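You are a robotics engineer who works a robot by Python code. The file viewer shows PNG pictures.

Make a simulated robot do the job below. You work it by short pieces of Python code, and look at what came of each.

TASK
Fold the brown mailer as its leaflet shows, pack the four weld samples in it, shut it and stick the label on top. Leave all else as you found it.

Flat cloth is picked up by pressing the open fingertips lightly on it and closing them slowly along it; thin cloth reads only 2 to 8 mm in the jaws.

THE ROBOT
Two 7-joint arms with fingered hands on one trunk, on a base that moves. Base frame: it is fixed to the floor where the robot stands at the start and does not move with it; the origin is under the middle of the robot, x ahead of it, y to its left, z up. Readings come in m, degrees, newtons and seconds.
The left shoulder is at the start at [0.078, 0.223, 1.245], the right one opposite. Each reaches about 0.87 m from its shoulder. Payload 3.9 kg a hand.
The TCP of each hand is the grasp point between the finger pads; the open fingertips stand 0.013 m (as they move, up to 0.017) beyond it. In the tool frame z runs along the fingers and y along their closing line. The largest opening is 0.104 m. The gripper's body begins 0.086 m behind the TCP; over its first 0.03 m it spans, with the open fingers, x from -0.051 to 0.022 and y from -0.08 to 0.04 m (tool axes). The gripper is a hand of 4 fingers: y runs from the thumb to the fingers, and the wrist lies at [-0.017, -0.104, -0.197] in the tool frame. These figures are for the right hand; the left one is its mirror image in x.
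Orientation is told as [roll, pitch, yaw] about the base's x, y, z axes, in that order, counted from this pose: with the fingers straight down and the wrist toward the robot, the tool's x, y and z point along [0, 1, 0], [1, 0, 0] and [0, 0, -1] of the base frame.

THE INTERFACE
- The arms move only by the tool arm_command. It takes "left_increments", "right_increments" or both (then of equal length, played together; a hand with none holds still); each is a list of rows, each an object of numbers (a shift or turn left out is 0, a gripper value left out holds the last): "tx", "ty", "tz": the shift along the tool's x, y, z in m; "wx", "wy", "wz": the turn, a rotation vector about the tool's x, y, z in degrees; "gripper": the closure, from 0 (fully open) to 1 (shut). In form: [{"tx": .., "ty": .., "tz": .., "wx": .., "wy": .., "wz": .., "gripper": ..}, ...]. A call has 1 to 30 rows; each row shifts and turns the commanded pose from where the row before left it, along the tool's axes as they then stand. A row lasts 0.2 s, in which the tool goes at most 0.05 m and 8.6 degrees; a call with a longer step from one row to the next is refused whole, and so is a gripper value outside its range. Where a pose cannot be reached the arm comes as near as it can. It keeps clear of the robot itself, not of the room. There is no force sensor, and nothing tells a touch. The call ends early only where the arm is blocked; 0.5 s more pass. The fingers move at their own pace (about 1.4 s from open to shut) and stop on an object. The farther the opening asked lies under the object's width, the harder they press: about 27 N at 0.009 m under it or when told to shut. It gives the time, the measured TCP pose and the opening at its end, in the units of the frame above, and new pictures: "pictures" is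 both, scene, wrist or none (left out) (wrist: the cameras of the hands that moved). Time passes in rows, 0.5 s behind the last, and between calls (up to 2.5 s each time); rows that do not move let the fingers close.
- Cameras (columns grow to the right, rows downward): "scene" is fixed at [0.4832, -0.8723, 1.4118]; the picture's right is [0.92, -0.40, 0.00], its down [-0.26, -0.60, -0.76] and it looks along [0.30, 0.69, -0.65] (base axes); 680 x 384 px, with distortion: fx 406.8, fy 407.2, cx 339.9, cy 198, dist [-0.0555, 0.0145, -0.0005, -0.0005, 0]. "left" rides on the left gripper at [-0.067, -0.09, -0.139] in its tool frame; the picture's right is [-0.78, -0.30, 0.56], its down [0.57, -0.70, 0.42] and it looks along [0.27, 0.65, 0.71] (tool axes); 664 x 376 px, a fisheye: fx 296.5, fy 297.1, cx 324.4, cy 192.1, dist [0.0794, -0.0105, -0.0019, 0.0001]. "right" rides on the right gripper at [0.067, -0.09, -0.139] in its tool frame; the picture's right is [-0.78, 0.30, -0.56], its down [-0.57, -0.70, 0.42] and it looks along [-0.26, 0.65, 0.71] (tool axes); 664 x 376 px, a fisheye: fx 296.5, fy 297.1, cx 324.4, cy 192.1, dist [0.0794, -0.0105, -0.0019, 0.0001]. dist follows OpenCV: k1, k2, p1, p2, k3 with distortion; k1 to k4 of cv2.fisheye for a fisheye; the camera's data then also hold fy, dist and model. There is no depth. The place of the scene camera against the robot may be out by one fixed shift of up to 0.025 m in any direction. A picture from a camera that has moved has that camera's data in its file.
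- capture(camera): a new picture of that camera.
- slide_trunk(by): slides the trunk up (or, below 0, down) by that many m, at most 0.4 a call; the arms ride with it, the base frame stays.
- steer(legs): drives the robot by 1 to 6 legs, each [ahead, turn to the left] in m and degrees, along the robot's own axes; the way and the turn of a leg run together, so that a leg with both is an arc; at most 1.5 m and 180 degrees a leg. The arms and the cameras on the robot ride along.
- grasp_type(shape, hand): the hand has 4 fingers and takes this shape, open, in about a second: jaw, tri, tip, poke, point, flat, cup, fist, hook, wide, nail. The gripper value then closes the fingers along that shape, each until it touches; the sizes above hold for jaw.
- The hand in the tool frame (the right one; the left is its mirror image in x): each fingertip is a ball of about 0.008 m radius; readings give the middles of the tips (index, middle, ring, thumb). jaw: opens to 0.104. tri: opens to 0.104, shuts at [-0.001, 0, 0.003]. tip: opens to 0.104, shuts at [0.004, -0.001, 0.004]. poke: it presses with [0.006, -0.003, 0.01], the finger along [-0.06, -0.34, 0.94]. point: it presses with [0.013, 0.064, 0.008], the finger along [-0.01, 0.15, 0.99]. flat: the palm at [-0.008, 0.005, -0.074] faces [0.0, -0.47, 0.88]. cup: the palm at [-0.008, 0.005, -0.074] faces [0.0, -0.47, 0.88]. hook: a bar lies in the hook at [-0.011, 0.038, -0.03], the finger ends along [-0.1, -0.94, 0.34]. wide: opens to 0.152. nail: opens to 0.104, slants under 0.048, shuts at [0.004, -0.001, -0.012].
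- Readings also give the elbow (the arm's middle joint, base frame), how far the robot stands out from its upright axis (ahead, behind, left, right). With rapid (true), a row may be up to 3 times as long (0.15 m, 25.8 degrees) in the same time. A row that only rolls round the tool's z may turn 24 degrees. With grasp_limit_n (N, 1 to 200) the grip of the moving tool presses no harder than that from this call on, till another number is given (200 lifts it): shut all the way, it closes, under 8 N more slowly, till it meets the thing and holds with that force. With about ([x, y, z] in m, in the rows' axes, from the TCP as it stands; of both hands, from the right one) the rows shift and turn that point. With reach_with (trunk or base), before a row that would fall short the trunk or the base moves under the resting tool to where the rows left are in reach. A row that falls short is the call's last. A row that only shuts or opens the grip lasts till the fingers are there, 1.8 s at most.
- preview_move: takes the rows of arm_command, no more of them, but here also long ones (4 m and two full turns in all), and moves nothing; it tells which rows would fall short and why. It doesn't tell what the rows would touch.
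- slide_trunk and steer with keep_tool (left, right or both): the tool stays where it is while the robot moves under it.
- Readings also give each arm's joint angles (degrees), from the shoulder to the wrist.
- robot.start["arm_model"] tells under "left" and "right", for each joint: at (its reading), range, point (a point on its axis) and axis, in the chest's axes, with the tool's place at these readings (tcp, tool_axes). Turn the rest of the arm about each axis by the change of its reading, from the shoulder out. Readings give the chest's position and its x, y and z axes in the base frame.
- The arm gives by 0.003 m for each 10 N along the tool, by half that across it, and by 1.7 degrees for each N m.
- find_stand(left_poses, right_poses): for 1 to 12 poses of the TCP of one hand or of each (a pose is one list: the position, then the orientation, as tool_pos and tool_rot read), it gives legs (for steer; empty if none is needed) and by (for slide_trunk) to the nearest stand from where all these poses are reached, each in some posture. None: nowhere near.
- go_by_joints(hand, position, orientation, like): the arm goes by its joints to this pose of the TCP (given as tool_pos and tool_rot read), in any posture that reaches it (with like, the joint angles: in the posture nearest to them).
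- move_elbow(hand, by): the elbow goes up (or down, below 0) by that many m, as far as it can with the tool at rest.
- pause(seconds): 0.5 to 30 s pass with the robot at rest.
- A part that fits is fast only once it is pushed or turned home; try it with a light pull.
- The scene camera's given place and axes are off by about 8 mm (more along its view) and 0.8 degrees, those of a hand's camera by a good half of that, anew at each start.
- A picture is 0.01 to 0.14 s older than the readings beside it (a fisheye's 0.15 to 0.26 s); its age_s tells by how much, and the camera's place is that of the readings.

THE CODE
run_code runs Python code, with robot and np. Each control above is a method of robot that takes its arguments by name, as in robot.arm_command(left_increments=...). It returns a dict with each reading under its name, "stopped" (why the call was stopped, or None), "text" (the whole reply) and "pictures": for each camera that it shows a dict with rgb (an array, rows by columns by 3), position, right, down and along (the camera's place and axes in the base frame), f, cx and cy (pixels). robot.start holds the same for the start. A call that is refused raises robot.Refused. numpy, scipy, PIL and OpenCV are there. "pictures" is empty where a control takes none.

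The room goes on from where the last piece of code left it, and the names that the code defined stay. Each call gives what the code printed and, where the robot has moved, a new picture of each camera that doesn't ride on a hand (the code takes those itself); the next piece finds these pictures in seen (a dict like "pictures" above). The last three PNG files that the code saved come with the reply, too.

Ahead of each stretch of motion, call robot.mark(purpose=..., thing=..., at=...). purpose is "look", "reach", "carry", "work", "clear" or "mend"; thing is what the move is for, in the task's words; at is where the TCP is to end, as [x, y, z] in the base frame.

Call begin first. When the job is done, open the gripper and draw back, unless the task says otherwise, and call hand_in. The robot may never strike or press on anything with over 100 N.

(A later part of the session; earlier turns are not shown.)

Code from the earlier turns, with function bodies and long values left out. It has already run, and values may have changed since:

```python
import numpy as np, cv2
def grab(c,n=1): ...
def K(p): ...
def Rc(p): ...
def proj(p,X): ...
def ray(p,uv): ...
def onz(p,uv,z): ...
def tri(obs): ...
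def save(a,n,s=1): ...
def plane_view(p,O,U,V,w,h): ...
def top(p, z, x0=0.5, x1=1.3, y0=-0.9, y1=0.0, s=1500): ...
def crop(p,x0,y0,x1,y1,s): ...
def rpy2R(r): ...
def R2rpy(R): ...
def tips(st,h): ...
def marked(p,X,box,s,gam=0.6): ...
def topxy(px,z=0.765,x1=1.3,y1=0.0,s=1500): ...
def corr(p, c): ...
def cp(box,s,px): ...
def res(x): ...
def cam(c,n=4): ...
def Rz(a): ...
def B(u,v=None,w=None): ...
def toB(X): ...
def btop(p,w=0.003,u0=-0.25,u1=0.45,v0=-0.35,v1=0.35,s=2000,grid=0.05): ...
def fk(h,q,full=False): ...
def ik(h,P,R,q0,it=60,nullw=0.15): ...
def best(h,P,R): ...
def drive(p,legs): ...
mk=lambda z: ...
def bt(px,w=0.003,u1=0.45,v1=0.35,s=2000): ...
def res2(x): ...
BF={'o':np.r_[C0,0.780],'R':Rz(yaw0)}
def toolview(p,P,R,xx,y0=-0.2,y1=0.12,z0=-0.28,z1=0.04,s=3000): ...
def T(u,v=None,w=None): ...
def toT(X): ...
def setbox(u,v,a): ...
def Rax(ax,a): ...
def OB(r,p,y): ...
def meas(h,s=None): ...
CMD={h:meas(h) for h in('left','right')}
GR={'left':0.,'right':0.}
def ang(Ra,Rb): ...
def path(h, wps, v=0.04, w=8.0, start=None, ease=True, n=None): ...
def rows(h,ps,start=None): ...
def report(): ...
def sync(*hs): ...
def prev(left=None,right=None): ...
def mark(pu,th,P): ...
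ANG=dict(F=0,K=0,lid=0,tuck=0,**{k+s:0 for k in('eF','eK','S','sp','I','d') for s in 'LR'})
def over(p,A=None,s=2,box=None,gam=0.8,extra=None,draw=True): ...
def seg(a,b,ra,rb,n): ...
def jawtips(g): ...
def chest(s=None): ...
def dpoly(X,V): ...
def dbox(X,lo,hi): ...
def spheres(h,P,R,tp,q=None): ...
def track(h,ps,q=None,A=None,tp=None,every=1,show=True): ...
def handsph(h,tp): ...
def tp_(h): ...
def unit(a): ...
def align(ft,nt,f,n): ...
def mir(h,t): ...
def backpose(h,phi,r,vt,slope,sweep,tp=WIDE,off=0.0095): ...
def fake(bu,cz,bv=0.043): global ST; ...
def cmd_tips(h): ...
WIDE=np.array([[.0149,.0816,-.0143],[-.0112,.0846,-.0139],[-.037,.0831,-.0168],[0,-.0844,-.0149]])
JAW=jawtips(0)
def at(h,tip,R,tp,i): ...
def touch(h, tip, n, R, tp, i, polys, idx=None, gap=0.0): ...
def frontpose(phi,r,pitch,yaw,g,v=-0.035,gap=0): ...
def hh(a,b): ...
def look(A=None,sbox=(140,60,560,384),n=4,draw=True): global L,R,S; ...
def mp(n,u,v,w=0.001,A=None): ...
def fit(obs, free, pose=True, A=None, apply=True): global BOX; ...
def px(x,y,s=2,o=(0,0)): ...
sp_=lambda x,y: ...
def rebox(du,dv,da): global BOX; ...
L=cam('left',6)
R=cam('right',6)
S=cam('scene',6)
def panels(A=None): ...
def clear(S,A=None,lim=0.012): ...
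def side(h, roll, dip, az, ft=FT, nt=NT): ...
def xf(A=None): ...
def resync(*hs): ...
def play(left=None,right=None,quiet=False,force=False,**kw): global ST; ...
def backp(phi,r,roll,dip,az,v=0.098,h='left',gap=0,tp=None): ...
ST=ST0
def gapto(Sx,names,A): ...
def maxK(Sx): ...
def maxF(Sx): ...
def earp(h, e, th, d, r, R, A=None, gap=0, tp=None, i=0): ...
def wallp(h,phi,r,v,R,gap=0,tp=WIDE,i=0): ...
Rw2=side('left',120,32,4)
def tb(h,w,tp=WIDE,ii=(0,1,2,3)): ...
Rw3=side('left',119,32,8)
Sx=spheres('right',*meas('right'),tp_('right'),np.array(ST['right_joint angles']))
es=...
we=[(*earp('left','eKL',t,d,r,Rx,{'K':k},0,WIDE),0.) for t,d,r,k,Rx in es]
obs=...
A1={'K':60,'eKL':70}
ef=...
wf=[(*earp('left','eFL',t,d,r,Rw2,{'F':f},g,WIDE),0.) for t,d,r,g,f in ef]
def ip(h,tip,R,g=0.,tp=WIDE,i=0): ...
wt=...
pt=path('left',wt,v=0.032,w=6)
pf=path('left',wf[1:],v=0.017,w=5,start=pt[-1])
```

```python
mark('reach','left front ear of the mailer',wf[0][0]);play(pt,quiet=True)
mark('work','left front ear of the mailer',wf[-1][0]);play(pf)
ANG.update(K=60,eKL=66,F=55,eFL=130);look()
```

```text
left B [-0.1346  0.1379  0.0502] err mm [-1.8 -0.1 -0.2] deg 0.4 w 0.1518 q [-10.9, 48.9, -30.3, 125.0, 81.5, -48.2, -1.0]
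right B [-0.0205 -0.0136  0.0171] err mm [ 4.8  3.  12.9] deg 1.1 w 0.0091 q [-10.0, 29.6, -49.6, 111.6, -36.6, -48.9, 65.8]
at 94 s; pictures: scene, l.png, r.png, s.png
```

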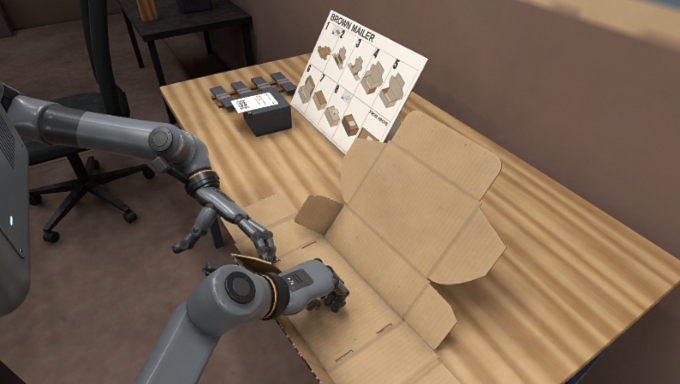

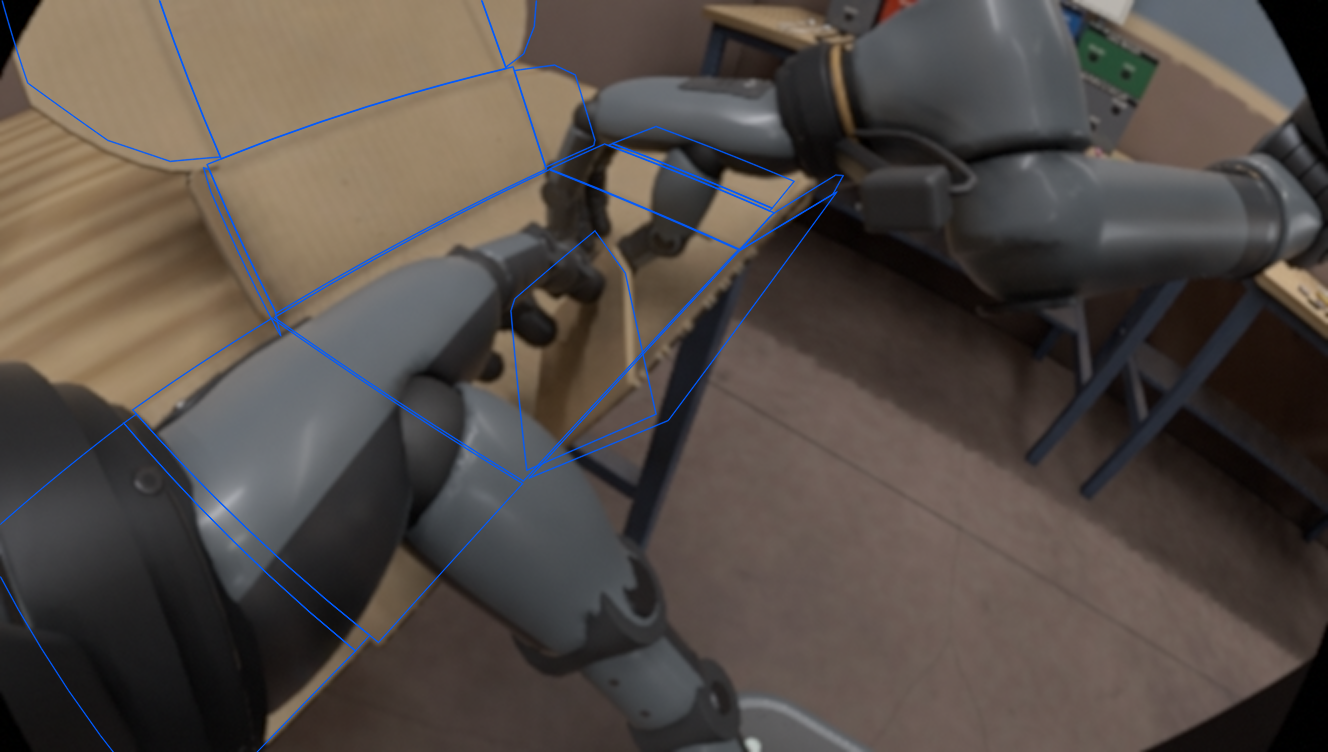

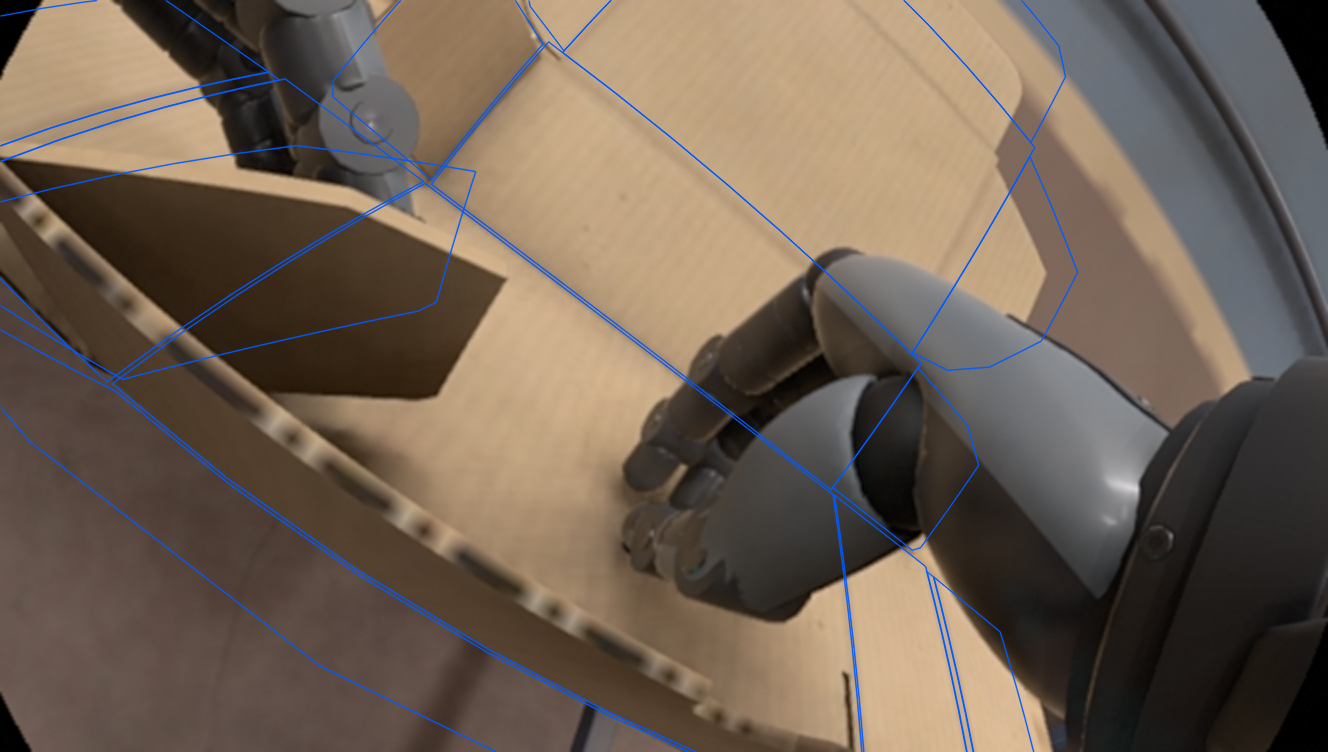

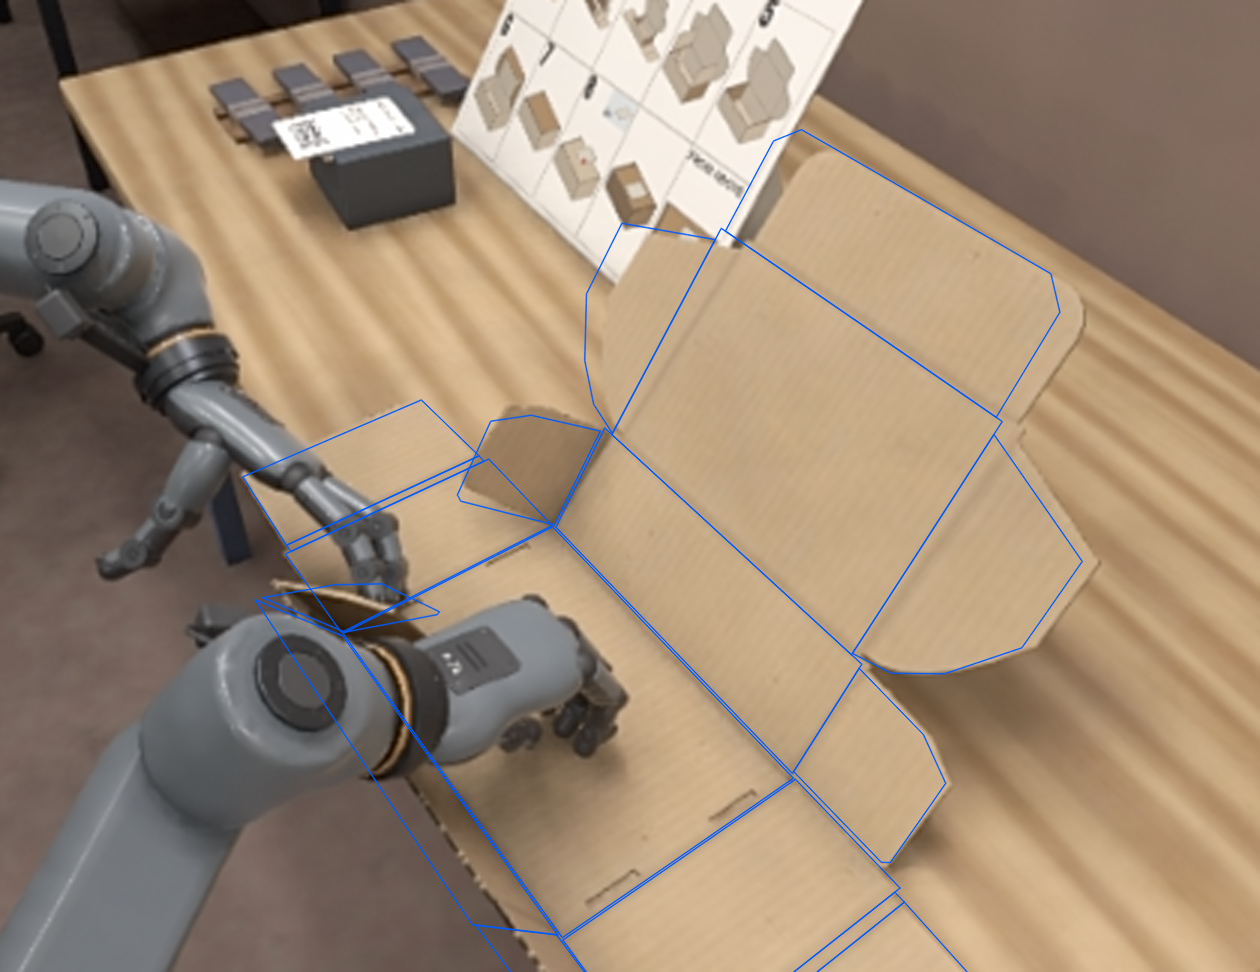

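```python
obs=[(R,px(438,397),'eFL',-.083,.193),(R,px(505,279),'eFL',-.144,.194),(L,px(633,378),'F',-.162,.119),(S,sp_(275,582),'F',-.162,.119),(S,sp_(1020,425),'lid',.316,-.112),(S,sp_(745,241),'lid',.316,.112),(L,px(195,172),'lid',.162,.112),(S,sp_(462,482),'eKL',.083,.193),(S,sp_(508,408),'eKL',.144,.194)]
ANG.update(eFL=145,F=67)
fit(obs,['K','lid','eKL','eFL','F'],pose=False)
def wtips(w):
    # tips for an opening w (wide shape)
    if w<=.104: return jawtips(1-w/.104)
    return JAW+(WIDE-JAW)*np.array([1,1,0])*(w-.104)/.048+(WIDE-JAW)*np.array([0,0,1])*((w-.104)/.048)**1.5
from scipy.optimize import minimize
AH={'K':87,'lid':-3,'eKL':85,'eFL':75,'F':75}
PnH=panels(AH);c,Rch=chest();qL=np.array(ST['left_joint angles'])
def holdpose(x):
    Rx=OB(*x[:3]);tp=wtips(x[5]/1000);P,_=at('left',B([x[3]/1000,x[4]/1000,.0105]),Rx,tp,3);return P,Rx,tp
def holdcost(x,show=False):
    P,Rx,tp=holdpose(x);Sx=spheres('left',P,Rx,tp);X,r=Sx[:,:3],Sx[:,3];XB=toB(X)
    d=lambda n:dpoly(X,PnH[n])-r-.0005
    t=toB(P+mir('left',tp)@Rx.T) if False else np.array([toB(P+Rx@mir('left',tp[i])) for i in range(4)])
    o=dict(K=d('K').min(),lid=d('lid').min(),dL=d('dL').min(),eK=d('eKL').min(),eF=d('eFL').min(),fl=(XB[:,2]-r)[np.r_[0:39,47:52]].min()-.003,th=(XB[:,2]-r)[39:45].min()-.003)
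    ub=t[0,0]-(.0805+t[0,2]/np.tan(np.radians(87))+.0015+.0075)
    cst=(ub*1000)**2+max(0,-o['K']*1000-1)**2+sum(max(0,(m-o[k])*1000)**2*w for k,m,w in(('lid',.003,1),('dL',.006,1),('eK',.003,.3),('eF',.003,.1),('fl',.008,1),('th',.004,1)))
    cst+=max(0,(t[0,1]-.100)*1000)**2+max(0,(.04-t[0,2])*1000)**2+max(0,x[4]-95)**2+0.0005*ang(Rx,Rw2)**2+max(0,x[5]-135)**2
    if show:
        q,e,m=ik('left',Rch.T@(P-c),Rch.T@Rx,qL,it=60,nullw=0.1);print(np.round(x,1),round(cst,1),{k:round(v*1000) for k,v in o.items()},np.round(t,3).tolist(),np.round(q),round(e,3),round(m))
    return cst
for x0 in([-47,0,-20,0,85,110],[-55,0,0,0,80,100],[-60,-15,10,-5,90,100]):
    s=minimize(holdcost,x0,method='Nelder-Mead',options=dict(maxiter=600,xatol=.2,fatol=.05,initial_simplex=np.vstack([x0,x0+np.eye(6)*10])));holdcost(s.x,True)
```

```text
box [-0.1311 -0.0269  3.6972] {'K': 47.5, 'lid': 6.8, 'eKL': 64.7, 'eFL': 145.7, 'F': 64.6} res [ 0.3  1.   7.7 -1.   3.1  2.4 -0.8  0.3  0.5  0.8 -0.2 -1.   8.2 -0.9  1.7 -0.7  2.5 -1.3]
[-11.2 -18.7   9.  -45.7  75.1 126.5] 36.1 {'K': -5, 'lid': 8, 'dL': 9, 'eK': 1, 'eF': 8, 'fl': 40, 'th': 19} [[0.089, 0.083, 0.056], [0.088, 0.107, 0.052], [0.084, 0.132, 0.051], [-0.046, 0.075, 0.01]] [-12.   8. -45. 101. -52. -52.  77.] 0.0 31
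[-27.9 -15.3  16.2 -16.2  78.7 100.6] 48.9 {'K': -6, 'lid': 10, 'dL': 11, 'eK': -4, 'eF': -2, 'fl': 16, 'th': 17} [[0.094, 0.098, 0.044], [0.091, 0.119, 0.034], [0.087, 0.141, 0.027], [-0.016, 0.079, 0.01]] [-17.   6. -37. 101. -46. -37.  83.] 0.0 29
[-49.1 -18.7   8.7 -13.6  84.5  99.1] 73.0 {'K': -6, 'lid': 8, 'dL': 8, 'eK': -7, 'eF': -8, 'fl': 12, 'th': 11} [[0.093, 0.091, 0.054], [0.097, 0.106, 0.038], [0.099, 0.125, 0.023], [-0.014, 0.084, 0.01]] [-21.   4. -27. 105.  14. -13.  29.] 0.0 27
at 94 s; pictures: none, as the robot has not moved
```

```python
ANG.update(K=54,lid=-2.5)
def holdcost(x,show=False):
    P,Rx,tp=holdpose(x);Sx=spheres('left',P,Rx,tp);X,r=Sx[:,:3],Sx[:,3];XB=toB(X)
    d=lambda n:dpoly(X,PnH[n])-r-.0005
    t=np.array([toB(P+Rx@mir('left',tp[i])) for i in range(4)])
    o=dict(K=d('K').min(),lid=d('lid').min(),dL=d('dL').min(),eK=d('eKL').min(),eF=d('eFL').min(),fl=(XB[:,2]-r)[np.r_[0:39,47:52]].min()-.003,th=(XB[:,2]-r)[39:45].min()-.003)
    ub=t[0,0]-(.0805+t[0,2]/np.tan(np.radians(87))+.0015+.0075)
    cst=3*(ub*1000)**2+10*max(0,-o['K']*1000-1)**2+sum(max(0,(m-o[k])*1000)**2*w for k,m,w in(('lid',.003,3),('dL',.004,1),('eK',.0,.2),('eF',.0,.05),('fl',.006,2),('th',.003,1)))
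    cst+=max(0,(t[0,1]-.108)*1000)**2+max(0,(.035-t[0,2])*1000)**2+max(0,x[4]-100)**2+0.0005*ang(Rx,Rw2)**2+max(0,x[5]-135)**2
    if show:
        q,e,m=ik('left',Rch.T@(P-c),Rch.T@Rx,qL,it=60,nullw=0.1);print(np.round(x,1),round(cst,1),{k:round(v*1000) for k,v in o.items()},np.round(t,3).tolist(),np.round(q),round(e,3),round(m))
    return cst
rs=np.random.RandomState(0);res=[]
for k in range(10):
    x0=np.array([rs.uniform(-75,-35),rs.uniform(-25,10),rs.uniform(-15,15),rs.uniform(-30,5),rs.uniform(85,100),rs.uniform(85,120)])
    s=minimize(holdcost,x0,method='Nelder-Mead',options=dict(maxiter=350,xatol=.3,fatol=.1,initial_simplex=np.vstack([x0,x0+np.eye(6)*8])));res.append((s.fun,s.x))
for f_,x in sorted(res,key=lambda a:a[0]): holdcost(x,True)
```

```text
[-64.8 -20.2   9.3   5.5 101.2  82.3] 40.9 {'K': -2, 'lid': 18, 'dL': 14, 'eK': -4, 'eF': -3, 'fl': 5, 'th': 5} [[0.095, 0.109, 0.053], [0.1, 0.119, 0.034], [0.104, 0.133, 0.016], [0.005, 0.101, 0.01]] [-15.  13. -17. 101.  97. -17. -32.] 0.0 36
[-60.8 -19.9  10.2   6.7 101.2  80.6] 44.7 {'K': -2, 'lid': 18, 'dL': 13, 'eK': -4, 'eF': -3, 'fl': 5, 'th': 7} [[0.095, 0.109, 0.051], [0.099, 0.121, 0.033], [0.103, 0.137, 0.016], [0.007, 0.101, 0.01]] [-14.  19. -28. 104.  62.  -3.   4.] 0.0 40
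[-52.4 -18.3  10.6   4.1 103.   81.4] 65.9 {'K': -2, 'lid': 19, 'dL': 11, 'eK': -2, 'eF': -5, 'fl': 5, 'th': 9} [[0.095, 0.111, 0.048], [0.098, 0.125, 0.031], [0.099, 0.143, 0.016], [0.004, 0.103, 0.01]] [-19.   7. -25. 105.  25. -12.  25.] 0.0 30
[-48.3 -19.   14.7  14.8 100.4  70.4] 68.7 {'K': -2, 'lid': 19, 'dL': 10, 'eK': -8, 'eF': 0, 'fl': 5, 'th': 10} [[0.094, 0.112, 0.045], [0.096, 0.127, 0.03], [0.096, 0.146, 0.016], [0.015, 0.1, 0.01]] [-22.  -2. -24. 102.   5. -12.  34.] 0.0 21
[-66.3 -18.7  -5.    3.2 101.7  85.7] 85.2 {'K': -2, 'lid': 12, 'dL': 11, 'eK': -7, 'eF': 7, 'fl': 3, 'th': 5} [[0.096, 0.087, 0.052], [0.103, 0.095, 0.033], [0.111, 0.107, 0.014], [0.003, 0.102, 0.01]] [ -7.  14. -13.  94. 100. -35. -31.] 0.0 37
[-41.9 -26.4  21.5 -12.   77.6 104. ] 172.8 {'K': -4, 'lid': 3, 'dL': 4, 'eK': -4, 'eF': -17, 'fl': 33, 'th': 14} [[0.09, 0.106, 0.069], [0.09, 0.124, 0.055], [0.088, 0.145, 0.044], [-0.012, 0.078, 0.01]] [-34. -22. -23. 101. -19.  -2.  28.] 0.011 1
[-59.9 -34.5  14.5   0.3  97.9 110.5] 197.9 {'K': -1, 'lid': 0, 'dL': -5, 'eK': 1, 'eF': -8, 'fl': 6, 'th': 9} [[0.098, 0.114, 0.09], [0.107, 0.129, 0.073], [0.113, 0.146, 0.057], [0.0, 0.098, 0.01]] [ -8.  31. -42. 104.  73.  22.  -8.] 0.0 40
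[-18.9 -38.2  17.2  -9.6  99.6 116. ] 231.4 {'K': 2, 'lid': -1, 'dL': -4, 'eK': 6, 'eF': -4, 'fl': 71, 'th': 18} [[0.092, 0.118, 0.093], [0.091, 0.141, 0.087], [0.086, 0.165, 0.084], [-0.01, 0.1, 0.01]] [-45. -22. -25. 107.   9.   1. -36.] 0.163 1
[-64.1 -19.8  11.5 -28.9  72.2 122.7] 257.5 {'K': -6, 'lid': 4, 'dL': 7, 'eK': -6, 'eF': -14, 'fl': 13, 'th': 7} [[0.096, 0.09, 0.067], [0.103, 0.102, 0.047], [0.106, 0.117, 0.028], [-0.029, 0.072, 0.01]] [-15.  18. -32. 104.  64.   0.   3.] 0.0 40
[-39.4 -36.8  -5.7  -7.7  95.3 115.2] 385.8 {'K': -1, 'lid': -6, 'dL': -7, 'eK': 4, 'eF': -5, 'fl': 49, 'th': 14} [[0.092, 0.074, 0.094], [0.103, 0.091, 0.082], [0.112, 0.112, 0.072], [-0.008, 0.095, 0.01]] [-16.  16. -31. 107.  38.  -4.  -1.] 0.0 37
at 94 s; pictures: none, as the robot has not moved
```

```python
ANG.update(eFL=77,F=65)
def gw(w): return 1-w/.152
def tw(g): return wtips(.152*(1-g))
def thp(h,tip,R,w): return (*at(h,B(tip),R,wtips(w),3),gw(w))
def trackw(h,ps,A=None,q=None,every=1):
    c,Rch=chest();q=np.array(ST[h+'_joint angles']) if q is None else q
    for i,(P,R,g) in enumerate(ps):
        q,e,m=ik(h,Rch.T@(P-c),Rch.T@R,q,it=20,nullw=0.1)
        if i%every==0 or i==len(ps)-1: print(i,tb(h,(P,R),tw(g),(0,2,3)),np.round(q),'e%.3f m%d'%(e,m),clear(spheres(h,P,R,tw(g),q),A[i] if isinstance(A,list) else A))
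    return q
Re=OB(-64,-6,2)
wl=[ip('left',[-.04,.135,.07],Rw2),ip('left',[.02,.185,.062],OB(-54,0,-28)),ip('left',[.09,.195,.052],OB(-62,-3,-10)),thp('left',[-.018,.17,.032],Re,.14),thp('left',[-.016,.104,.02],Re,.138)]
pl=path('left',wl,v=0.035,w=7)
q=trackw('left',pl)
w2=[thp('left',[-.01,.101,.018],OB(-65,-12,2),.118),thp('left',[-.004,.099,.016],OB(-66,-18,2),.104),thp('left',[-.003,.099,.0105],OB(-66,-18,2),.104),thp('left',[-.003,.099,.0105],OB(-66,-18,2),.088)]
q=trackw('left',w2,[{'K':k} for k in (62,70,70,87)],q)
```

```text
0 [[-0.065, 0.099, 0.071], [-0.038, 0.125, 0.034], [-0.176, 0.222, 0.061]] [-11.  51. -28. 124.  86. -50.  -4.] e0.000 m20 eFL:-9(#17)
1 [[-0.046, 0.128, 0.07], [-0.019, 0.154, 0.034], [-0.158, 0.251, 0.06]] [-10.  52. -24. 120.  93. -53.  -9.] e0.000 m24 eFL:-8(#6)
2 [[-0.024, 0.151, 0.069], [0.0, 0.178, 0.032], [-0.145, 0.266, 0.058]] [-11.  51. -20. 117.  96. -53. -10.] e0.000 m27 eFL:7(#7)
3 [[-0.0, 0.173, 0.066], [0.02, 0.201, 0.027], [-0.133, 0.273, 0.054]] [-13.  49. -17. 114.  99. -51. -10.] e0.000 m30 
4 [[0.023, 0.186, 0.062], [0.039, 0.214, 0.021], [-0.12, 0.27, 0.049]] [-13.  46. -15. 111.  99. -49.  -8.] e0.000 m32 spL:11(#33) IL:11(#33)
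5 [[0.047, 0.192, 0.058], [0.06, 0.219, 0.015], [-0.105, 0.259, 0.041]] [-14.  42. -14. 109.  98. -46.  -8.] e0.000 m35 SL:11(#33) spL:7(#33) IL:5(#33) table:7(#33)
6 [[0.072, 0.194, 0.053], [0.082, 0.221, 0.01], [-0.086, 0.243, 0.033]] [-13.  37. -13. 106.  97. -43.  -7.] e0.000 m38 SL:8(#33) spL:4(#33) IL:1(#33) table:2(#33)
7 [[0.097, 0.193, 0.053], [0.105, 0.219, 0.008], [-0.063, 0.224, 0.03]] [-13.  33. -13. 104.  95. -38.  -5.] e0.000 m39 table:0(#33)
8 [[0.127, 0.179, 0.058], [0.133, 0.204, 0.014], [-0.029, 0.191, 0.032]] [-10.  29. -16. 103.  88. -30.   1.] e0.000 m40 table:6(#33)
9 [[0.136, 0.156, 0.059], [0.14, 0.181, 0.016], [-0.017, 0.158, 0.031]] [ -9.  26. -19. 104.  79. -24.   8.] e0.000 m40 table:8(#33)
10 [[0.136, 0.122, 0.053], [0.141, 0.147, 0.009], [-0.015, 0.124, 0.025]] [ -8.  23. -23. 102.  71. -21.  12.] e0.000 m41 K:4(#6) lid:10(#7) eFL:0(#45) eKL:5(#6) dL:7(#5) table:1(#33)
11 [[0.135, 0.102, 0.048], [0.139, 0.127, 0.004], [-0.016, 0.104, 0.02]] [ -7.  21. -25. 101.  67. -20.  15.] e0.000 m43 floor:10(#46) K:-5(#5) lid:6(#5) eFL:5(#43) eKL:-4(#4) dL:7(#5) table:-4(#33)
0 [[0.119, 0.098, 0.056], [0.127, 0.122, 0.015], [-0.01, 0.101, 0.018]] [ -6.  27. -28. 102.  86. -13.  -2.] e0.000 m42 floor:8(#46) K:-8(#6) lid:8(#6) eFL:5(#42) eKL:-8(#4) dL:9(#5) table:7(#33)
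1 [[0.107, 0.095, 0.062], [0.119, 0.118, 0.023], [-0.004, 0.099, 0.016]] [ -9.  21. -21. 100. 103. -20. -28.] e0.000 m44 floor:6(#46) K:-7(#6) lid:7(#6) eFL:6(#42) eKL:-9(#3) dL:9(#5) table:8(#46)
2 [[0.108, 0.095, 0.057], [0.12, 0.118, 0.018], [-0.003, 0.099, 0.01]] [ -9.  19. -19.  98. 102. -22. -29.] e0.000 m41 floor:1(#46) K:-8(#6) lid:11(#5) eFL:9(#42) eKL:-8(#3) SL:7(#44) IL:9(#49) table:2(#46)
3 [[0.093, 0.095, 0.051], [0.105, 0.118, 0.013], [-0.003, 0.099, 0.01]] [-11.  17. -18.  99. 101. -23. -29.] e0.000 m40 floor:1(#46) K:-6(#4) eFL:5(#42) eKL:-6(#4) SL:6(#44) spL:10(#34) IL:7(#49) table:2(#46)
at 94 s; pictures: none, as the robot has not moved
```

```python
def hp2(x,dy=0,dp=0):
    Rx=OB(x[0],x[1]+dp,x[2]+dy);tp=wtips(x[5]/1000);P,_=at('left',B([x[3]/1000,x[4]/1000,.0105]),Rx,tp,3);return P,Rx,tp
PK={k:panels({'K':k,'lid':-3,'eKL':70,'eFL':77,'F':72}) for k in(54,68,87)}
def hc2(x,show=False):
    cst=0
    for k,dy,dp in((87,0,0),(68,x[6],x[7])):
        P,Rx,tp=hp2(x,dy,dp);Sx=spheres('left',P,Rx,tp);X,r=Sx[:,:3],Sx[:,3];XB=toB(X);d=lambda n:dpoly(X,PK[k][n])-r-.0005
        t=np.array([toB(P+Rx@mir('left',tp[i])) for i in range(4)]);dK=d('K');dK[[6,7]]+=.001
        o=dict(K=dK.min(),lid=d('lid').min(),dL=d('dL').min(),eK=d('eKL').min(),eF=d('eFL').min(),fl=(XB[:,2]-r)[np.r_[0:39,47:52]].min()-.003,th=(XB[:,2]-r)[39:45].min()-.003)
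        ph=np.radians(k);ub=(t[0,0]-.0805)*np.sin(ph)-(t[0,2]-.003)*np.cos(ph)-.0105
        cst+=3*(ub*1000)**2+5*max(0,-o['K']*1000-1)**2+sum(max(0,(m-o[n])*1000)**2*w for n,m,w in(('lid',.003,3),('dL',.007,1),('eK',.004,.5),('eF',.004,.2),('fl',.008,2),('th',.004,1)))
        cst+=max(0,(t[0,1]-.104)*1000)**2+max(0,(.045-t[0,2])*1000)**2
        if show:
            q,e,m=ik('left',Rch.T@(P-c),Rch.T@Rx,qL,it=60,nullw=0.1);print('  ',k,{n:round(v*1000) for n,v in o.items()},np.round(t,3).tolist(),np.round(q),round(e,3),round(m))
    cst+=max(0,x[4]-195)**2+max(0,x[5]-135)**2+.01*(x[6]**2+x[7]**2)+.001*(x[0]+50)**2
    if show: print(np.round(x,1),round(cst,1))
    return cst
res=[]
for k in range(4):
    x0=np.array([rs.uniform(-65,-45),rs.uniform(-22,-12),rs.uniform(-45,-20),rs.uniform(-15,5),rs.uniform(160,190),rs.uniform(100,125),8,0])
    s=minimize(hc2,x0,method='Nelder-Mead',options=dict(maxiter=700,xatol=.3,fatol=.1,initial_simplex=np.vstack([x0,x0+np.eye(8)*6])));res.append((s.fun,s.x))
for f_,x in sorted(res,key=lambda a:a[0]): hc2(x,True)
```

```text
87 {'K': 2, 'lid': 13, 'dL': 14, 'eK': 13, 'eF': 57, 'fl': 8, 'th': 6} [[0.094, 0.085, 0.064], [0.107, 0.085, 0.042], [0.12, 0.09, 0.021], [0.012, 0.195, 0.01]] [ 30.  19. -14.  46. 110. -87. -44.] 0.0 28
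   68 {'K': 2, 'lid': 6, 'dL': 7, 'eK': 3, 'eF': 57, 'fl': 8, 'th': 6} [[0.116, 0.104, 0.062], [0.128, 0.107, 0.04], [0.14, 0.114, 0.019], [0.012, 0.195, 0.01]] [ 20.  20.  -9.  60. 108. -77. -37.] 0.0 38
[-66.8 -16.6 -50.   11.6 195.  131.7  11.8   0.9] 1.9
   87 {'K': 2, 'lid': 13, 'dL': 14, 'eK': 12, 'eF': 46, 'fl': 8, 'th': 6} [[0.094, 0.08, 0.062], [0.107, 0.081, 0.04], [0.119, 0.087, 0.019], [0.0, 0.186, 0.01]] [ 23.  20. -13.  57. 109. -81. -39.] 0.0 34
   68 {'K': 1, 'lid': 6, 'dL': 6, 'eK': 2, 'eF': 46, 'fl': 8, 'th': 6} [[0.116, 0.104, 0.062], [0.128, 0.108, 0.04], [0.139, 0.116, 0.019], [0.0, 0.186, 0.01]] [ 13.  20.  -8.  69. 107. -70. -34.] 0.0 43
[-67.1 -15.4 -45.6   0.3 186.  135.1  13.2   0.1] 4.6
   87 {'K': 2, 'lid': 10, 'dL': 10, 'eK': 10, 'eF': 42, 'fl': 8, 'th': 6} [[0.094, 0.082, 0.066], [0.107, 0.083, 0.045], [0.12, 0.089, 0.023], [-0.003, 0.183, 0.01]] [ 20.  20. -12.  61. 109. -79. -39.] 0.0 36
   68 {'K': 0, 'lid': 6, 'dL': 6, 'eK': 1, 'eF': 42, 'fl': 8, 'th': 6} [[0.116, 0.105, 0.062], [0.127, 0.109, 0.04], [0.138, 0.118, 0.019], [-0.003, 0.183, 0.01]] [ 11.  20.  -9.  72. 106. -67. -33.] 0.0 43
[-66.8 -17.  -43.2  -3.  182.8 135.6  12.7   1.8] 6.8
   87 {'K': 2, 'lid': 14, 'dL': 15, 'eK': 5, 'eF': 35, 'fl': 8, 'th': 6} [[0.094, 0.078, 0.058], [0.105, 0.081, 0.038], [0.119, 0.086, 0.019], [0.02, 0.157, 0.01]] [ 23.  18. -11.  57. 108. -78. -42.] 0.0 37
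   68 {'K': -1, 'lid': 9, 'dL': 9, 'eK': 0, 'eF': 35, 'fl': 8, 'th': 6} [[0.115, 0.105, 0.058], [0.125, 0.111, 0.038], [0.136, 0.12, 0.019], [0.02, 0.157, 0.01]] [  8.  18.  -7.  76. 105. -62. -35.] 0.0 41
[-65.5 -18.9 -42.6  19.6 156.8 101.3  18.   -0. ] 13.0
at 94 s; pictures: none, as the robot has not moved
```

```python
WH=.135
Re=OB(-65,-11,-34)
wl=[ip('left',[-.045,.135,.072],Rw2),ip('left',[.01,.185,.068],OB(-53,-3,-42)),ip('left',[.085,.195,.062],OB(-60,-7,-38),gw(.145),wtips(.145)),ip('left',[.138,.175,.058],Re,gw(WH),wtips(WH)),ip('left',[.136,.115,.057],Re,gw(WH),wtips(WH))]
pl=path('left',wl,v=0.035,w=7)
q=trackw('left',pl)
w2=[thp('left',[.003,.187,.016],OB(-67,-13.5,-32.5),WH)]
q=trackw('left',w2,{'K':66},q)
print([np.round(p[2],3) for p in pl])
```

```text
0 [[-0.068, 0.097, 0.072], [-0.041, 0.123, 0.035], [-0.179, 0.22, 0.062]] [-11.  51. -28. 124.  86. -50.  -3.] e0.000 m19 eFL:-8(#17)
1 [[-0.051, 0.126, 0.072], [-0.025, 0.152, 0.036], [-0.163, 0.249, 0.062]] [-11.  52. -24. 121.  92. -52.  -8.] e0.000 m22 eFL:-9(#6)
2 [[-0.03, 0.154, 0.072], [-0.004, 0.178, 0.035], [-0.144, 0.275, 0.059]] [-10.  52. -20. 115. 100. -56. -14.] e0.000 m28 eFL:8(#7)
3 [[-0.004, 0.179, 0.069], [0.022, 0.202, 0.03], [-0.119, 0.298, 0.051]] [ -7.  49. -16. 107. 105. -62. -20.] e0.000 m37 
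4 [[0.026, 0.189, 0.067], [0.05, 0.21, 0.026], [-0.091, 0.303, 0.044]] [ -3.  44. -14.  98. 108. -66. -23.] e0.000 m45 
5 [[0.059, 0.193, 0.064], [0.082, 0.213, 0.022], [-0.059, 0.301, 0.036]] [  3.  40. -13.  88. 109. -70. -25.] e0.000 m44 
6 [[0.092, 0.195, 0.061], [0.114, 0.212, 0.019], [-0.026, 0.296, 0.029]] [  9.  35. -11.  78. 110. -74. -28.] e0.000 m41 table:11(#33)
7 [[0.127, 0.185, 0.059], [0.149, 0.201, 0.016], [0.01, 0.278, 0.022]] [ 16.  30.  -9.  65. 109. -76. -31.] e0.000 m38 IL:12(#46) table:8(#33)
8 [[0.138, 0.168, 0.058], [0.159, 0.183, 0.015], [0.022, 0.255, 0.018]] [ 18.  26.  -7.  61. 108. -76. -33.] e0.000 m38 IL:8(#46) table:7(#33)
9 [[0.137, 0.136, 0.057], [0.158, 0.151, 0.014], [0.021, 0.223, 0.017]] [ 18.  23.  -8.  64. 105. -73. -31.] e0.000 m41 K:12(#7) spL:10(#46) IL:7(#46) dL:9(#6) table:6(#33)
10 [[0.136, 0.115, 0.057], [0.157, 0.13, 0.014], [0.02, 0.202, 0.017]] [ 17.  21.  -8.  66. 103. -72. -30.] e0.000 m43 K:3(#6) lid:5(#7) eKL:4(#6) SL:7(#46) spL:7(#46) IL:10(#46) dL:3(#5) table:6(#33)
0 [[0.12, 0.104, 0.063], [0.141, 0.117, 0.019], [0.003, 0.187, 0.016]] [ 13.  19.  -7.  70. 103. -71. -30.] e0.000 m41 K:1(#6) lid:4(#6) eKL:2(#5) SL:6(#46) dL:5(#4) table:8(#46)
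[np.float64(0.0), np.float64(0.0), np.float64(0.0), np.float64(0.0), np.float64(0.01), np.float64(0.03), np.float64(0.053), np.float64(0.088), np.float64(0.112), np.float64(0.112), np.float64(0.112)]
at 94 s; pictures: none, as the robot has not moved
```

```python
def qg(h,ps,step=0.035):
    # gripper values only in steps above 3 mm, ending on the last value
    g=GR[h];out=[];ge=ps[-1][2]
    for P,R,x in ps:
        if abs(x-g)>=step and (x==ge or abs(x-ge)>=step): g=x
        elif x==ge and g!=ge: g=ge
        out.append((P,R,g))
    return out
pl=qg('left',path('left',wl,v=0.035,w=7))
mark('reach','back wall of the mailer',wl[-1][0]);play(pl,quiet=True)
mark('work','back wall of the mailer',w2[0][0]);play(path('left',w2,v=0.009,w=3))
ANG.update(K=66);look();print(ST['left_fingertips'],wtips(WH))
```

```text
left B [0.0629 0.1401 0.0311] err mm [ 0.8 -1.3  0.2] deg 0.2 w 0.1349 q [15.1, 26.5, -17.2, 70.0, 114.9, -64.1, -32.8]
right B [-0.0209 -0.0126  0.0188] err mm [ 4.4  4.  14.6] deg 1.1 w 0.0057 q [-9.9, 29.6, -49.7, 111.8, -36.4, -49.1, 65.6]
[[-0.0136, 0.0747, -0.0064], [0.0107, 0.0758, -0.0062], [0.0361, 0.0745, -0.0101], [-0.0011, -0.0761, -0.0069]] [[ 0.0139  0.074  -0.0055]
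 [-0.0111  0.0759 -0.0053]
 [-0.0363  0.0749 -0.0087]
 [ 0.     -0.0758 -0.0073]]
at 98 s; pictures: scene, l.png, r.png, s.png
```

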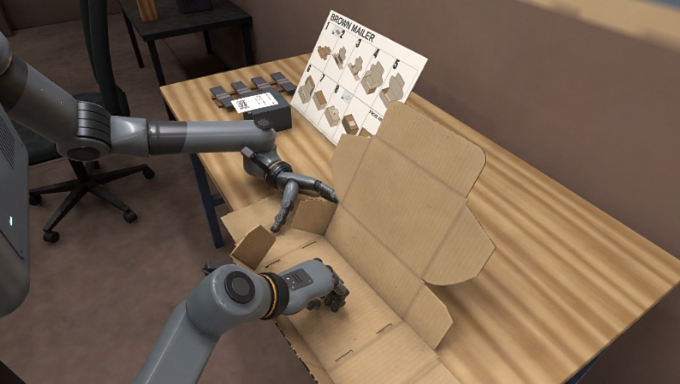

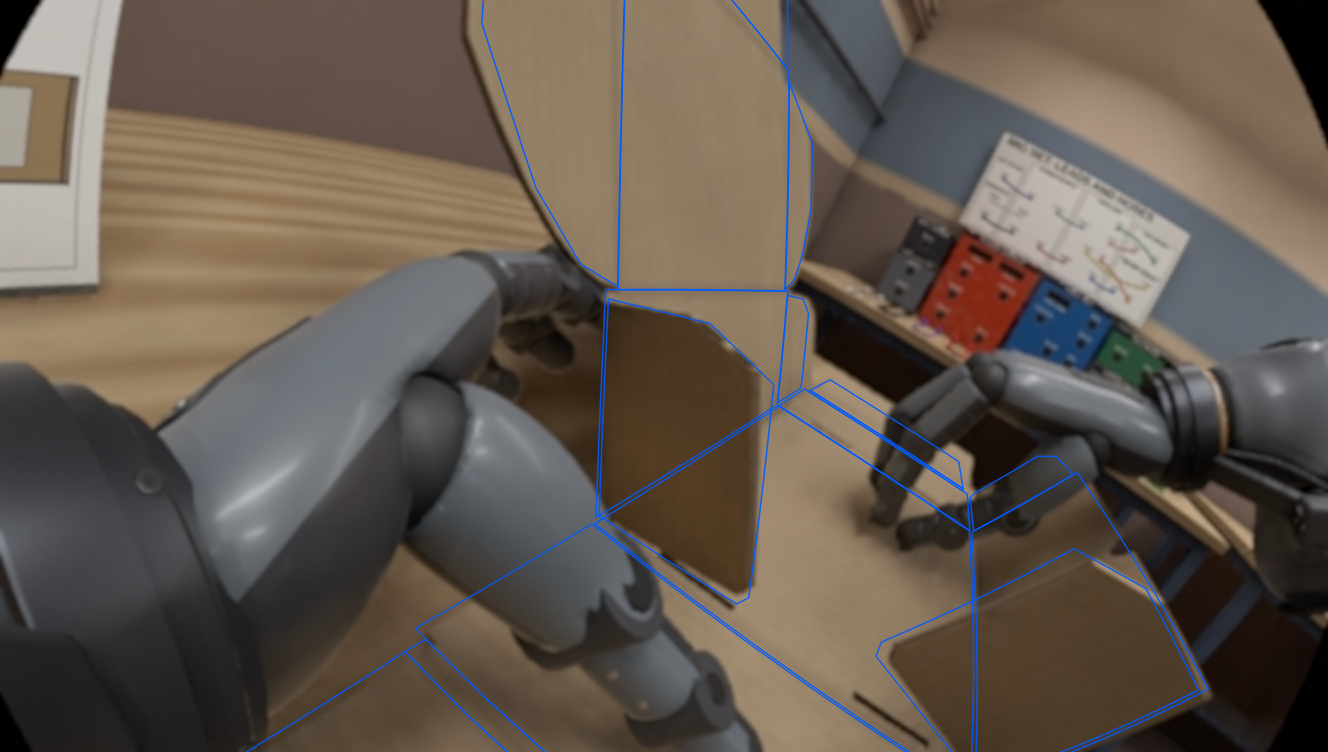

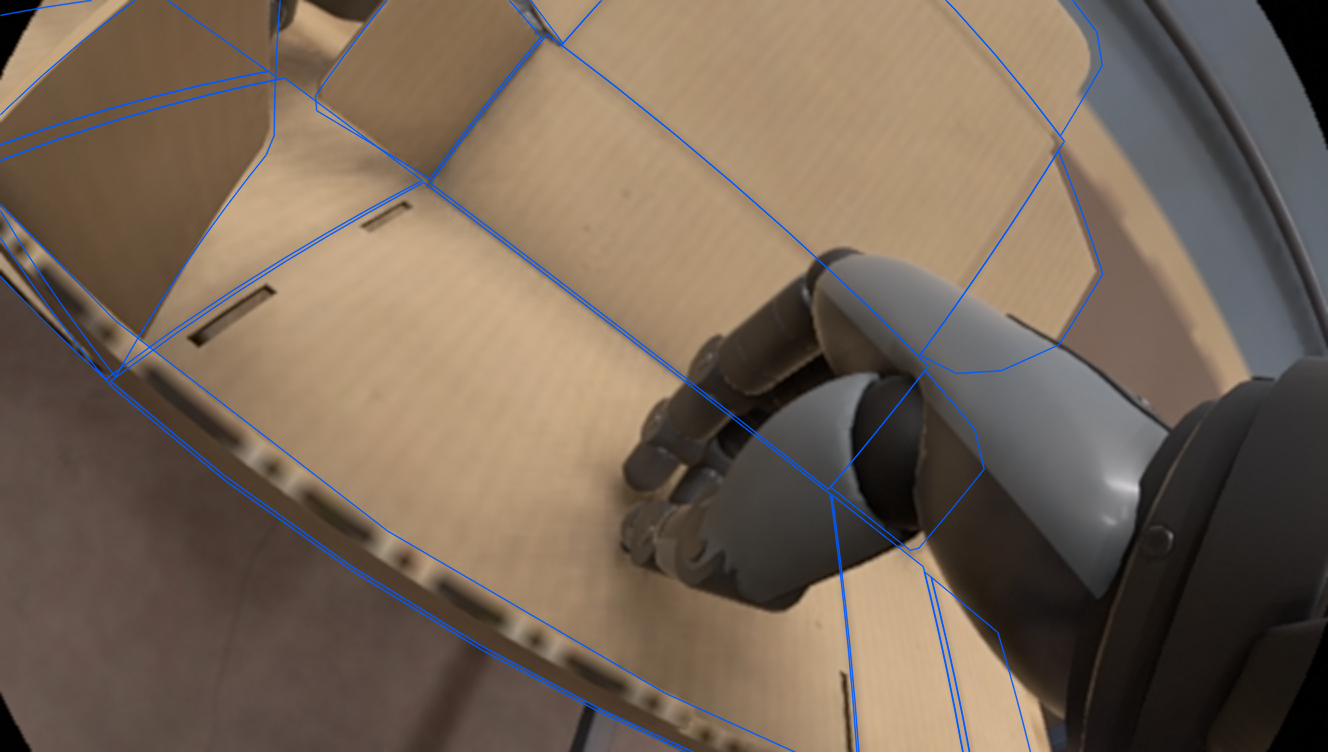

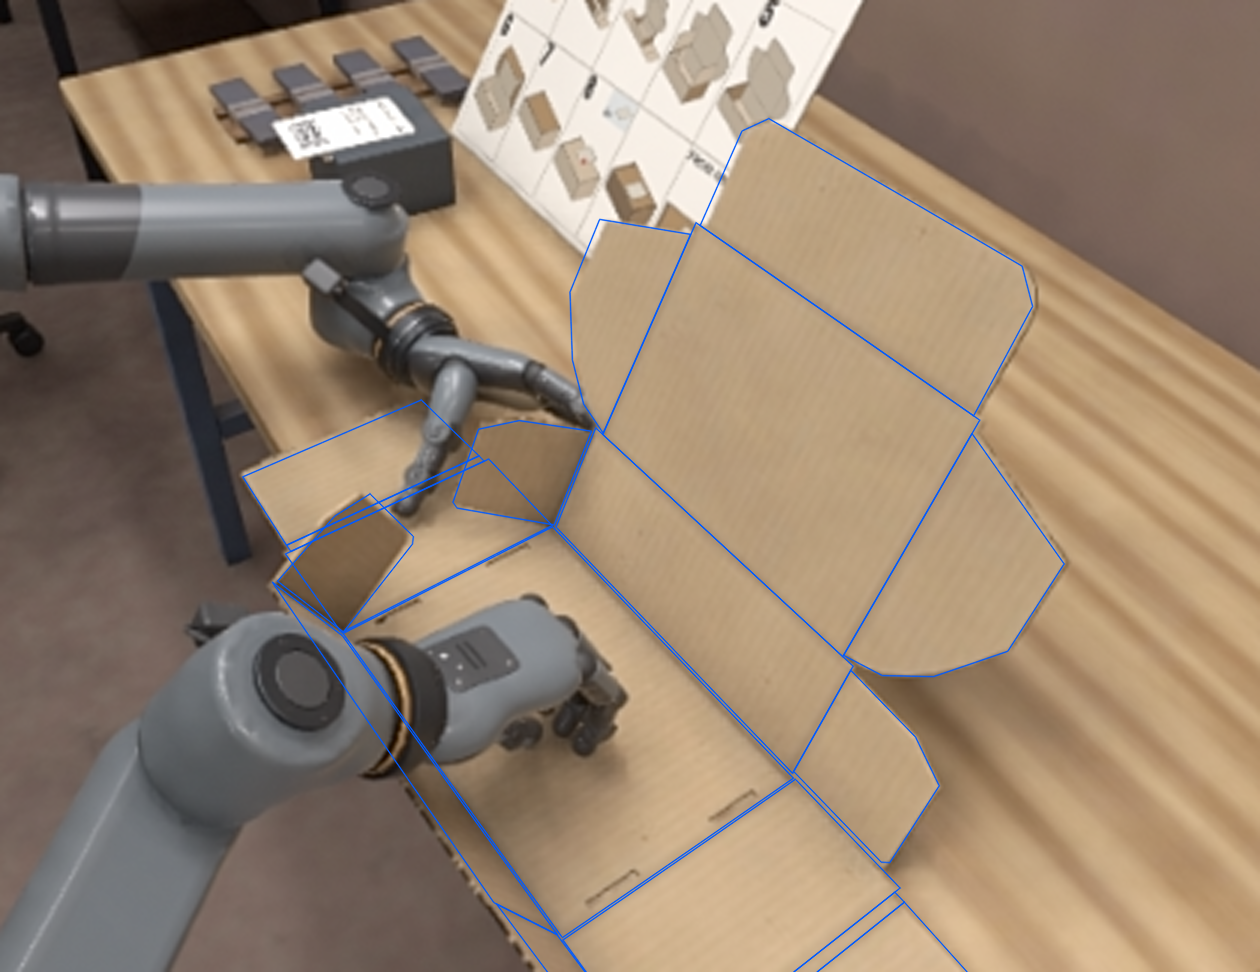

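```python
ANG.update(F=63,eKL=63)
def trackj(h,ps,A=None,q=None,every=1):
    c,Rch=chest();q=np.array(ST[h+'_joint angles']) if q is None else q
    for i,(P,R,g) in enumerate(ps):
        q,e,m=ik(h,Rch.T@(P-c),Rch.T@R,q,it=20,nullw=0.1)
        if i%every==0 or i==len(ps)-1: print(i,tb(h,(P,R),jawtips(g),(0,2,3)),np.round(q),'e%.3f m%d'%(e,m),clear(spheres(h,P,R,jawtips(g),q),A[i] if isinstance(A,list) else A))
    return q
def jp(h,tip,R,g=0.,i=0): return (*at(h,B(tip),R,jawtips(g),i),g)
Rr2=OB(47,-4,44)
wr=[(CMD['right'][0]+[0,0,.03],CMD['right'][1],.97,.02),jp('right',[.015,-.08,.065],OB(16,-12,16),.75),jp('right',[.06,-.19,.068],OB(34,-7,32),.25),jp('right',[.115,-.222,.062],OB(44,-5,41),0),jp('right',[.135,-.19,.058],Rr2,0),(*earp('right','eKR',0,.018,.058,Rr2,None,.004,JAW),0.)]
pr=qg('right',path('right',wr,v=0.035,w=7))
q=trackj('right',pr)
wp=[(wr[-1][0]+BF['R']@[-.027,0,0],Rr2,0.)]
q=trackj('right',wp,None,q)
```

```text
0 [[-0.015, -0.009, 0.014], [-0.016, -0.047, 0.018], [-0.035, -0.017, 0.01]] [-10.  30. -50. 112. -36. -50.  65.] e0.000 m31 floor:0(#46) table:2(#46)
1 [[-0.015, -0.009, 0.032], [-0.016, -0.047, 0.036], [-0.035, -0.017, 0.028]] [ -9.  31. -50. 116. -34. -53.  64.] e0.000 m28 
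2 [[-0.01, -0.016, 0.045], [-0.007, -0.054, 0.046], [-0.035, -0.026, 0.039]] [ -8.  37. -48. 120. -23. -49.  60.] e0.000 m24 
3 [[-0.002, -0.036, 0.055], [0.005, -0.074, 0.054], [-0.031, -0.049, 0.048]] [ -6.  46. -45. 123.  -9. -42.  57.] e0.000 m21 
4 [[0.009, -0.062, 0.063], [0.018, -0.1, 0.058], [-0.026, -0.079, 0.054]] [ -3.  56. -43. 123.   7. -32.  54.] e0.000 m21 
5 [[0.018, -0.087, 0.065], [0.032, -0.124, 0.058], [-0.023, -0.109, 0.055]] [  4.  67. -47. 121.  24. -21.  50.] e0.000 m23 
6 [[0.029, -0.116, 0.067], [0.045, -0.152, 0.055], [-0.023, -0.145, 0.055]] [ 23.  80. -66. 117.  48.  -6.  40.] e0.000 m26 
7 [[0.039, -0.147, 0.067], [0.058, -0.182, 0.052], [-0.022, -0.187, 0.054]] [  66.   81. -117.  107.   44.   19.   56.] e0.000 m29 
8 [[0.051, -0.176, 0.068], [0.072, -0.209, 0.049], [-0.018, -0.226, 0.053]] [  66.   77. -121.   91.   26.   35.   76.] e0.000 m26 
9 [[0.067, -0.198, 0.068], [0.091, -0.229, 0.045], [-0.008, -0.261, 0.052]] [  61.   71. -115.   72.   16.   51.   88.] e0.000 m31 
10 [[0.095, -0.218, 0.064], [0.121, -0.246, 0.038], [0.015, -0.294, 0.048]] [  55.   56. -110.   42.   10.   72.   96.] e0.000 m36 
11 [[0.121, -0.219, 0.061], [0.147, -0.244, 0.031], [0.039, -0.306, 0.045]] [  51.   33. -146.    3.   58.   96.  100.] e0.125 m1 
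12 [[0.135, -0.185, 0.057], [0.161, -0.209, 0.026], [0.057, -0.276, 0.042]] [  53.   30. -146.    3.   62.   97.  102.] e0.170 m1 
13 [[0.13, -0.154, 0.052], [0.156, -0.178, 0.021], [0.051, -0.244, 0.037]] [  52.   28. -146.    3.   56.   93.  103.] e0.114 m1 
14 [[0.12, -0.137, 0.049], [0.146, -0.161, 0.018], [0.041, -0.227, 0.034]] [  58.   32. -146.   18.   48.   87.   99.] e0.045 m1 eKR:3(#4) table:10(#33)
0 [[0.093, -0.137, 0.049], [0.119, -0.161, 0.018], [0.014, -0.227, 0.034]] [  55.   46. -112.   36.    9.   76.  101.] e0.000 m34 K:11(#7) eKR:0(#20) table:10(#33)
at 98 s; pictures: none, as the robot has not moved
```

```python
_chest=chest;DZ=0.
def chest():
    c,Rc=_chest();return c+np.array([0,0,DZ]),Rc
def q_for(h,w,q0,nullw=0.1):
    c,Rch=chest();q,e,m=ik(h,Rch.T@(w[0]-c),Rch.T@w[1],np.array(q0,float),it=80,nullw=nullw);return np.round(q),round(e,3),round(m)
for DZ in(0,-.06,-.1,-.14):
    print(DZ)
    for n,w in(('round',jp('right',[.125,-.215,.06],OB(50,-4,36))),('push',jp('right',[.12,-.137,.05],OB(50,-4,42))),('fear0',jp('right',[-.135,-.17,.052],Rr2)),('fear1',jp('right',[-.07,-.082,.07],Rr2)),('wedge',jp('right',[-.085,-.24,-.008],OB(0,-45,40),0,2)),('roll0',jp('right',[0,-.2,.1],OB(0,-62,85),.2)),('roll1',jp('right',[0,-.108,.04],OB(0,0,90),.9))):
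        print('  ',n,q_for('right',w,[10,35,-20,90,100,-60,-20]))
    print('   L',q_for('left',thp('left',[-.01,.186,.0105],OB(-67,-15.4,-45.6),WH),ST['left_joint angles']))
DZ=0
```

```text
0
   round (array([ 53.,  33.,  -4.,  10.,  89., -96., -57.]), np.float64(0.02), 8)
   push (array([ 48.,  27.,  -8.,  21.,  91., -93., -52.]), np.float64(0.003), 19)
   fear0 (array([-15.,  55.,  -4.,  99., 114., -81., -41.]), np.float64(0.0), 34)
   fear1 (array([ -4.,  50., -13., 105., 107., -74., -28.]), np.float64(0.0), 39)
   wedge (array([ -24.,   13.,   25.,   88.,  109.,  -77., -106.]), np.float64(0.0), 36)
   roll0 (array([  44.,   32.,   27.,    5.,   89., -114., -121.]), np.float64(0.059), 1)
   roll1 (array([ 22.,  52., -36., 103.,  87., -70., -64.]), np.float64(0.0), 41)
   L (array([ 20.,  19., -12.,  61., 107., -81., -37.]), np.float64(0.0), 34)
-0.06
   round (array([ 41.,  42., -14.,  40., 106., -94., -39.]), np.float64(0.0), 21)
   push (array([ 37.,  38., -18.,  52., 107., -90., -35.]), np.float64(0.0), 25)
   fear0 (array([-19.,  58.,   4., 108., 117., -82., -34.]), np.float64(0.0), 33)
   fear1 (array([ -6.,  54.,  -7., 113., 110., -75., -21.]), np.float64(0.0), 31)
   wedge (array([-30.,  13.,  26., 102., 109., -75., -97.]), np.float64(0.0), 36)
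   roll0 (array([  24.,   35.,    6.,   47.,  127., -113.,  -98.]), np.float64(0.0), 2)
   roll1 (array([ 24.,  58., -34., 109.,  92., -72., -58.]), np.float64(0.0), 35)
   L (array([ 16.,  24., -12.,  77., 108., -78., -26.]), np.float64(0.0), 37)
-0.1
   round (array([ 37.,  46., -14.,  51., 110., -93., -32.]), np.float64(0.0), 22)
   push (array([ 36.,  43., -18.,  61., 110., -89., -28.]), np.float64(0.0), 26)
   fear0 (array([-22.,  59.,  10., 113., 120., -84., -30.]), np.float64(0.0), 31)
   fear1 (array([ -7.,  56.,  -3., 117., 112., -76., -16.]), np.float64(0.0), 27)
   wedge (array([-33.,  13.,  27., 110., 109., -75., -91.]), np.float64(0.0), 33)
   roll0 (array([  19.,   37.,    9.,   59.,  130., -109.,  -90.]), np.float64(0.0), 6)
   roll1 (array([ 27.,  61., -31., 113.,  96., -74., -55.]), np.float64(0.0), 31)
   L (array([ 15.,  26., -11.,  85., 109., -77., -20.]), np.float64(0.0), 38)
-0.14
   round (array([ 36.,  50., -13.,  59., 113., -93., -26.]), np.float64(0.0), 22)
   push (array([ 35.,  46., -17.,  67., 112., -90., -23.]), np.float64(0.0), 25)
   fear0 (array([-23.,  60.,  16., 117., 122., -86., -25.]), np.float64(0.0), 27)
   fear1 (array([ -7.,  58.,   2., 121., 115., -78., -11.]), np.float64(0.0), 23)
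   wedge (array([-35.,  13.,  30., 117., 109., -75., -85.]), np.float64(0.0), 27)
   roll0 (array([  17.,   37.,   12.,   68.,  132., -107.,  -83.]), np.float64(0.0), 8)
   roll1 (array([ 29.,  64., -29., 115., 100., -76., -52.]), np.float64(0.0), 29)
   L (array([ 14.,  28., -10.,  92., 109., -76., -13.]), np.float64(0.0), 39)
at 98 s; pictures: none, as the robot has not moved
```

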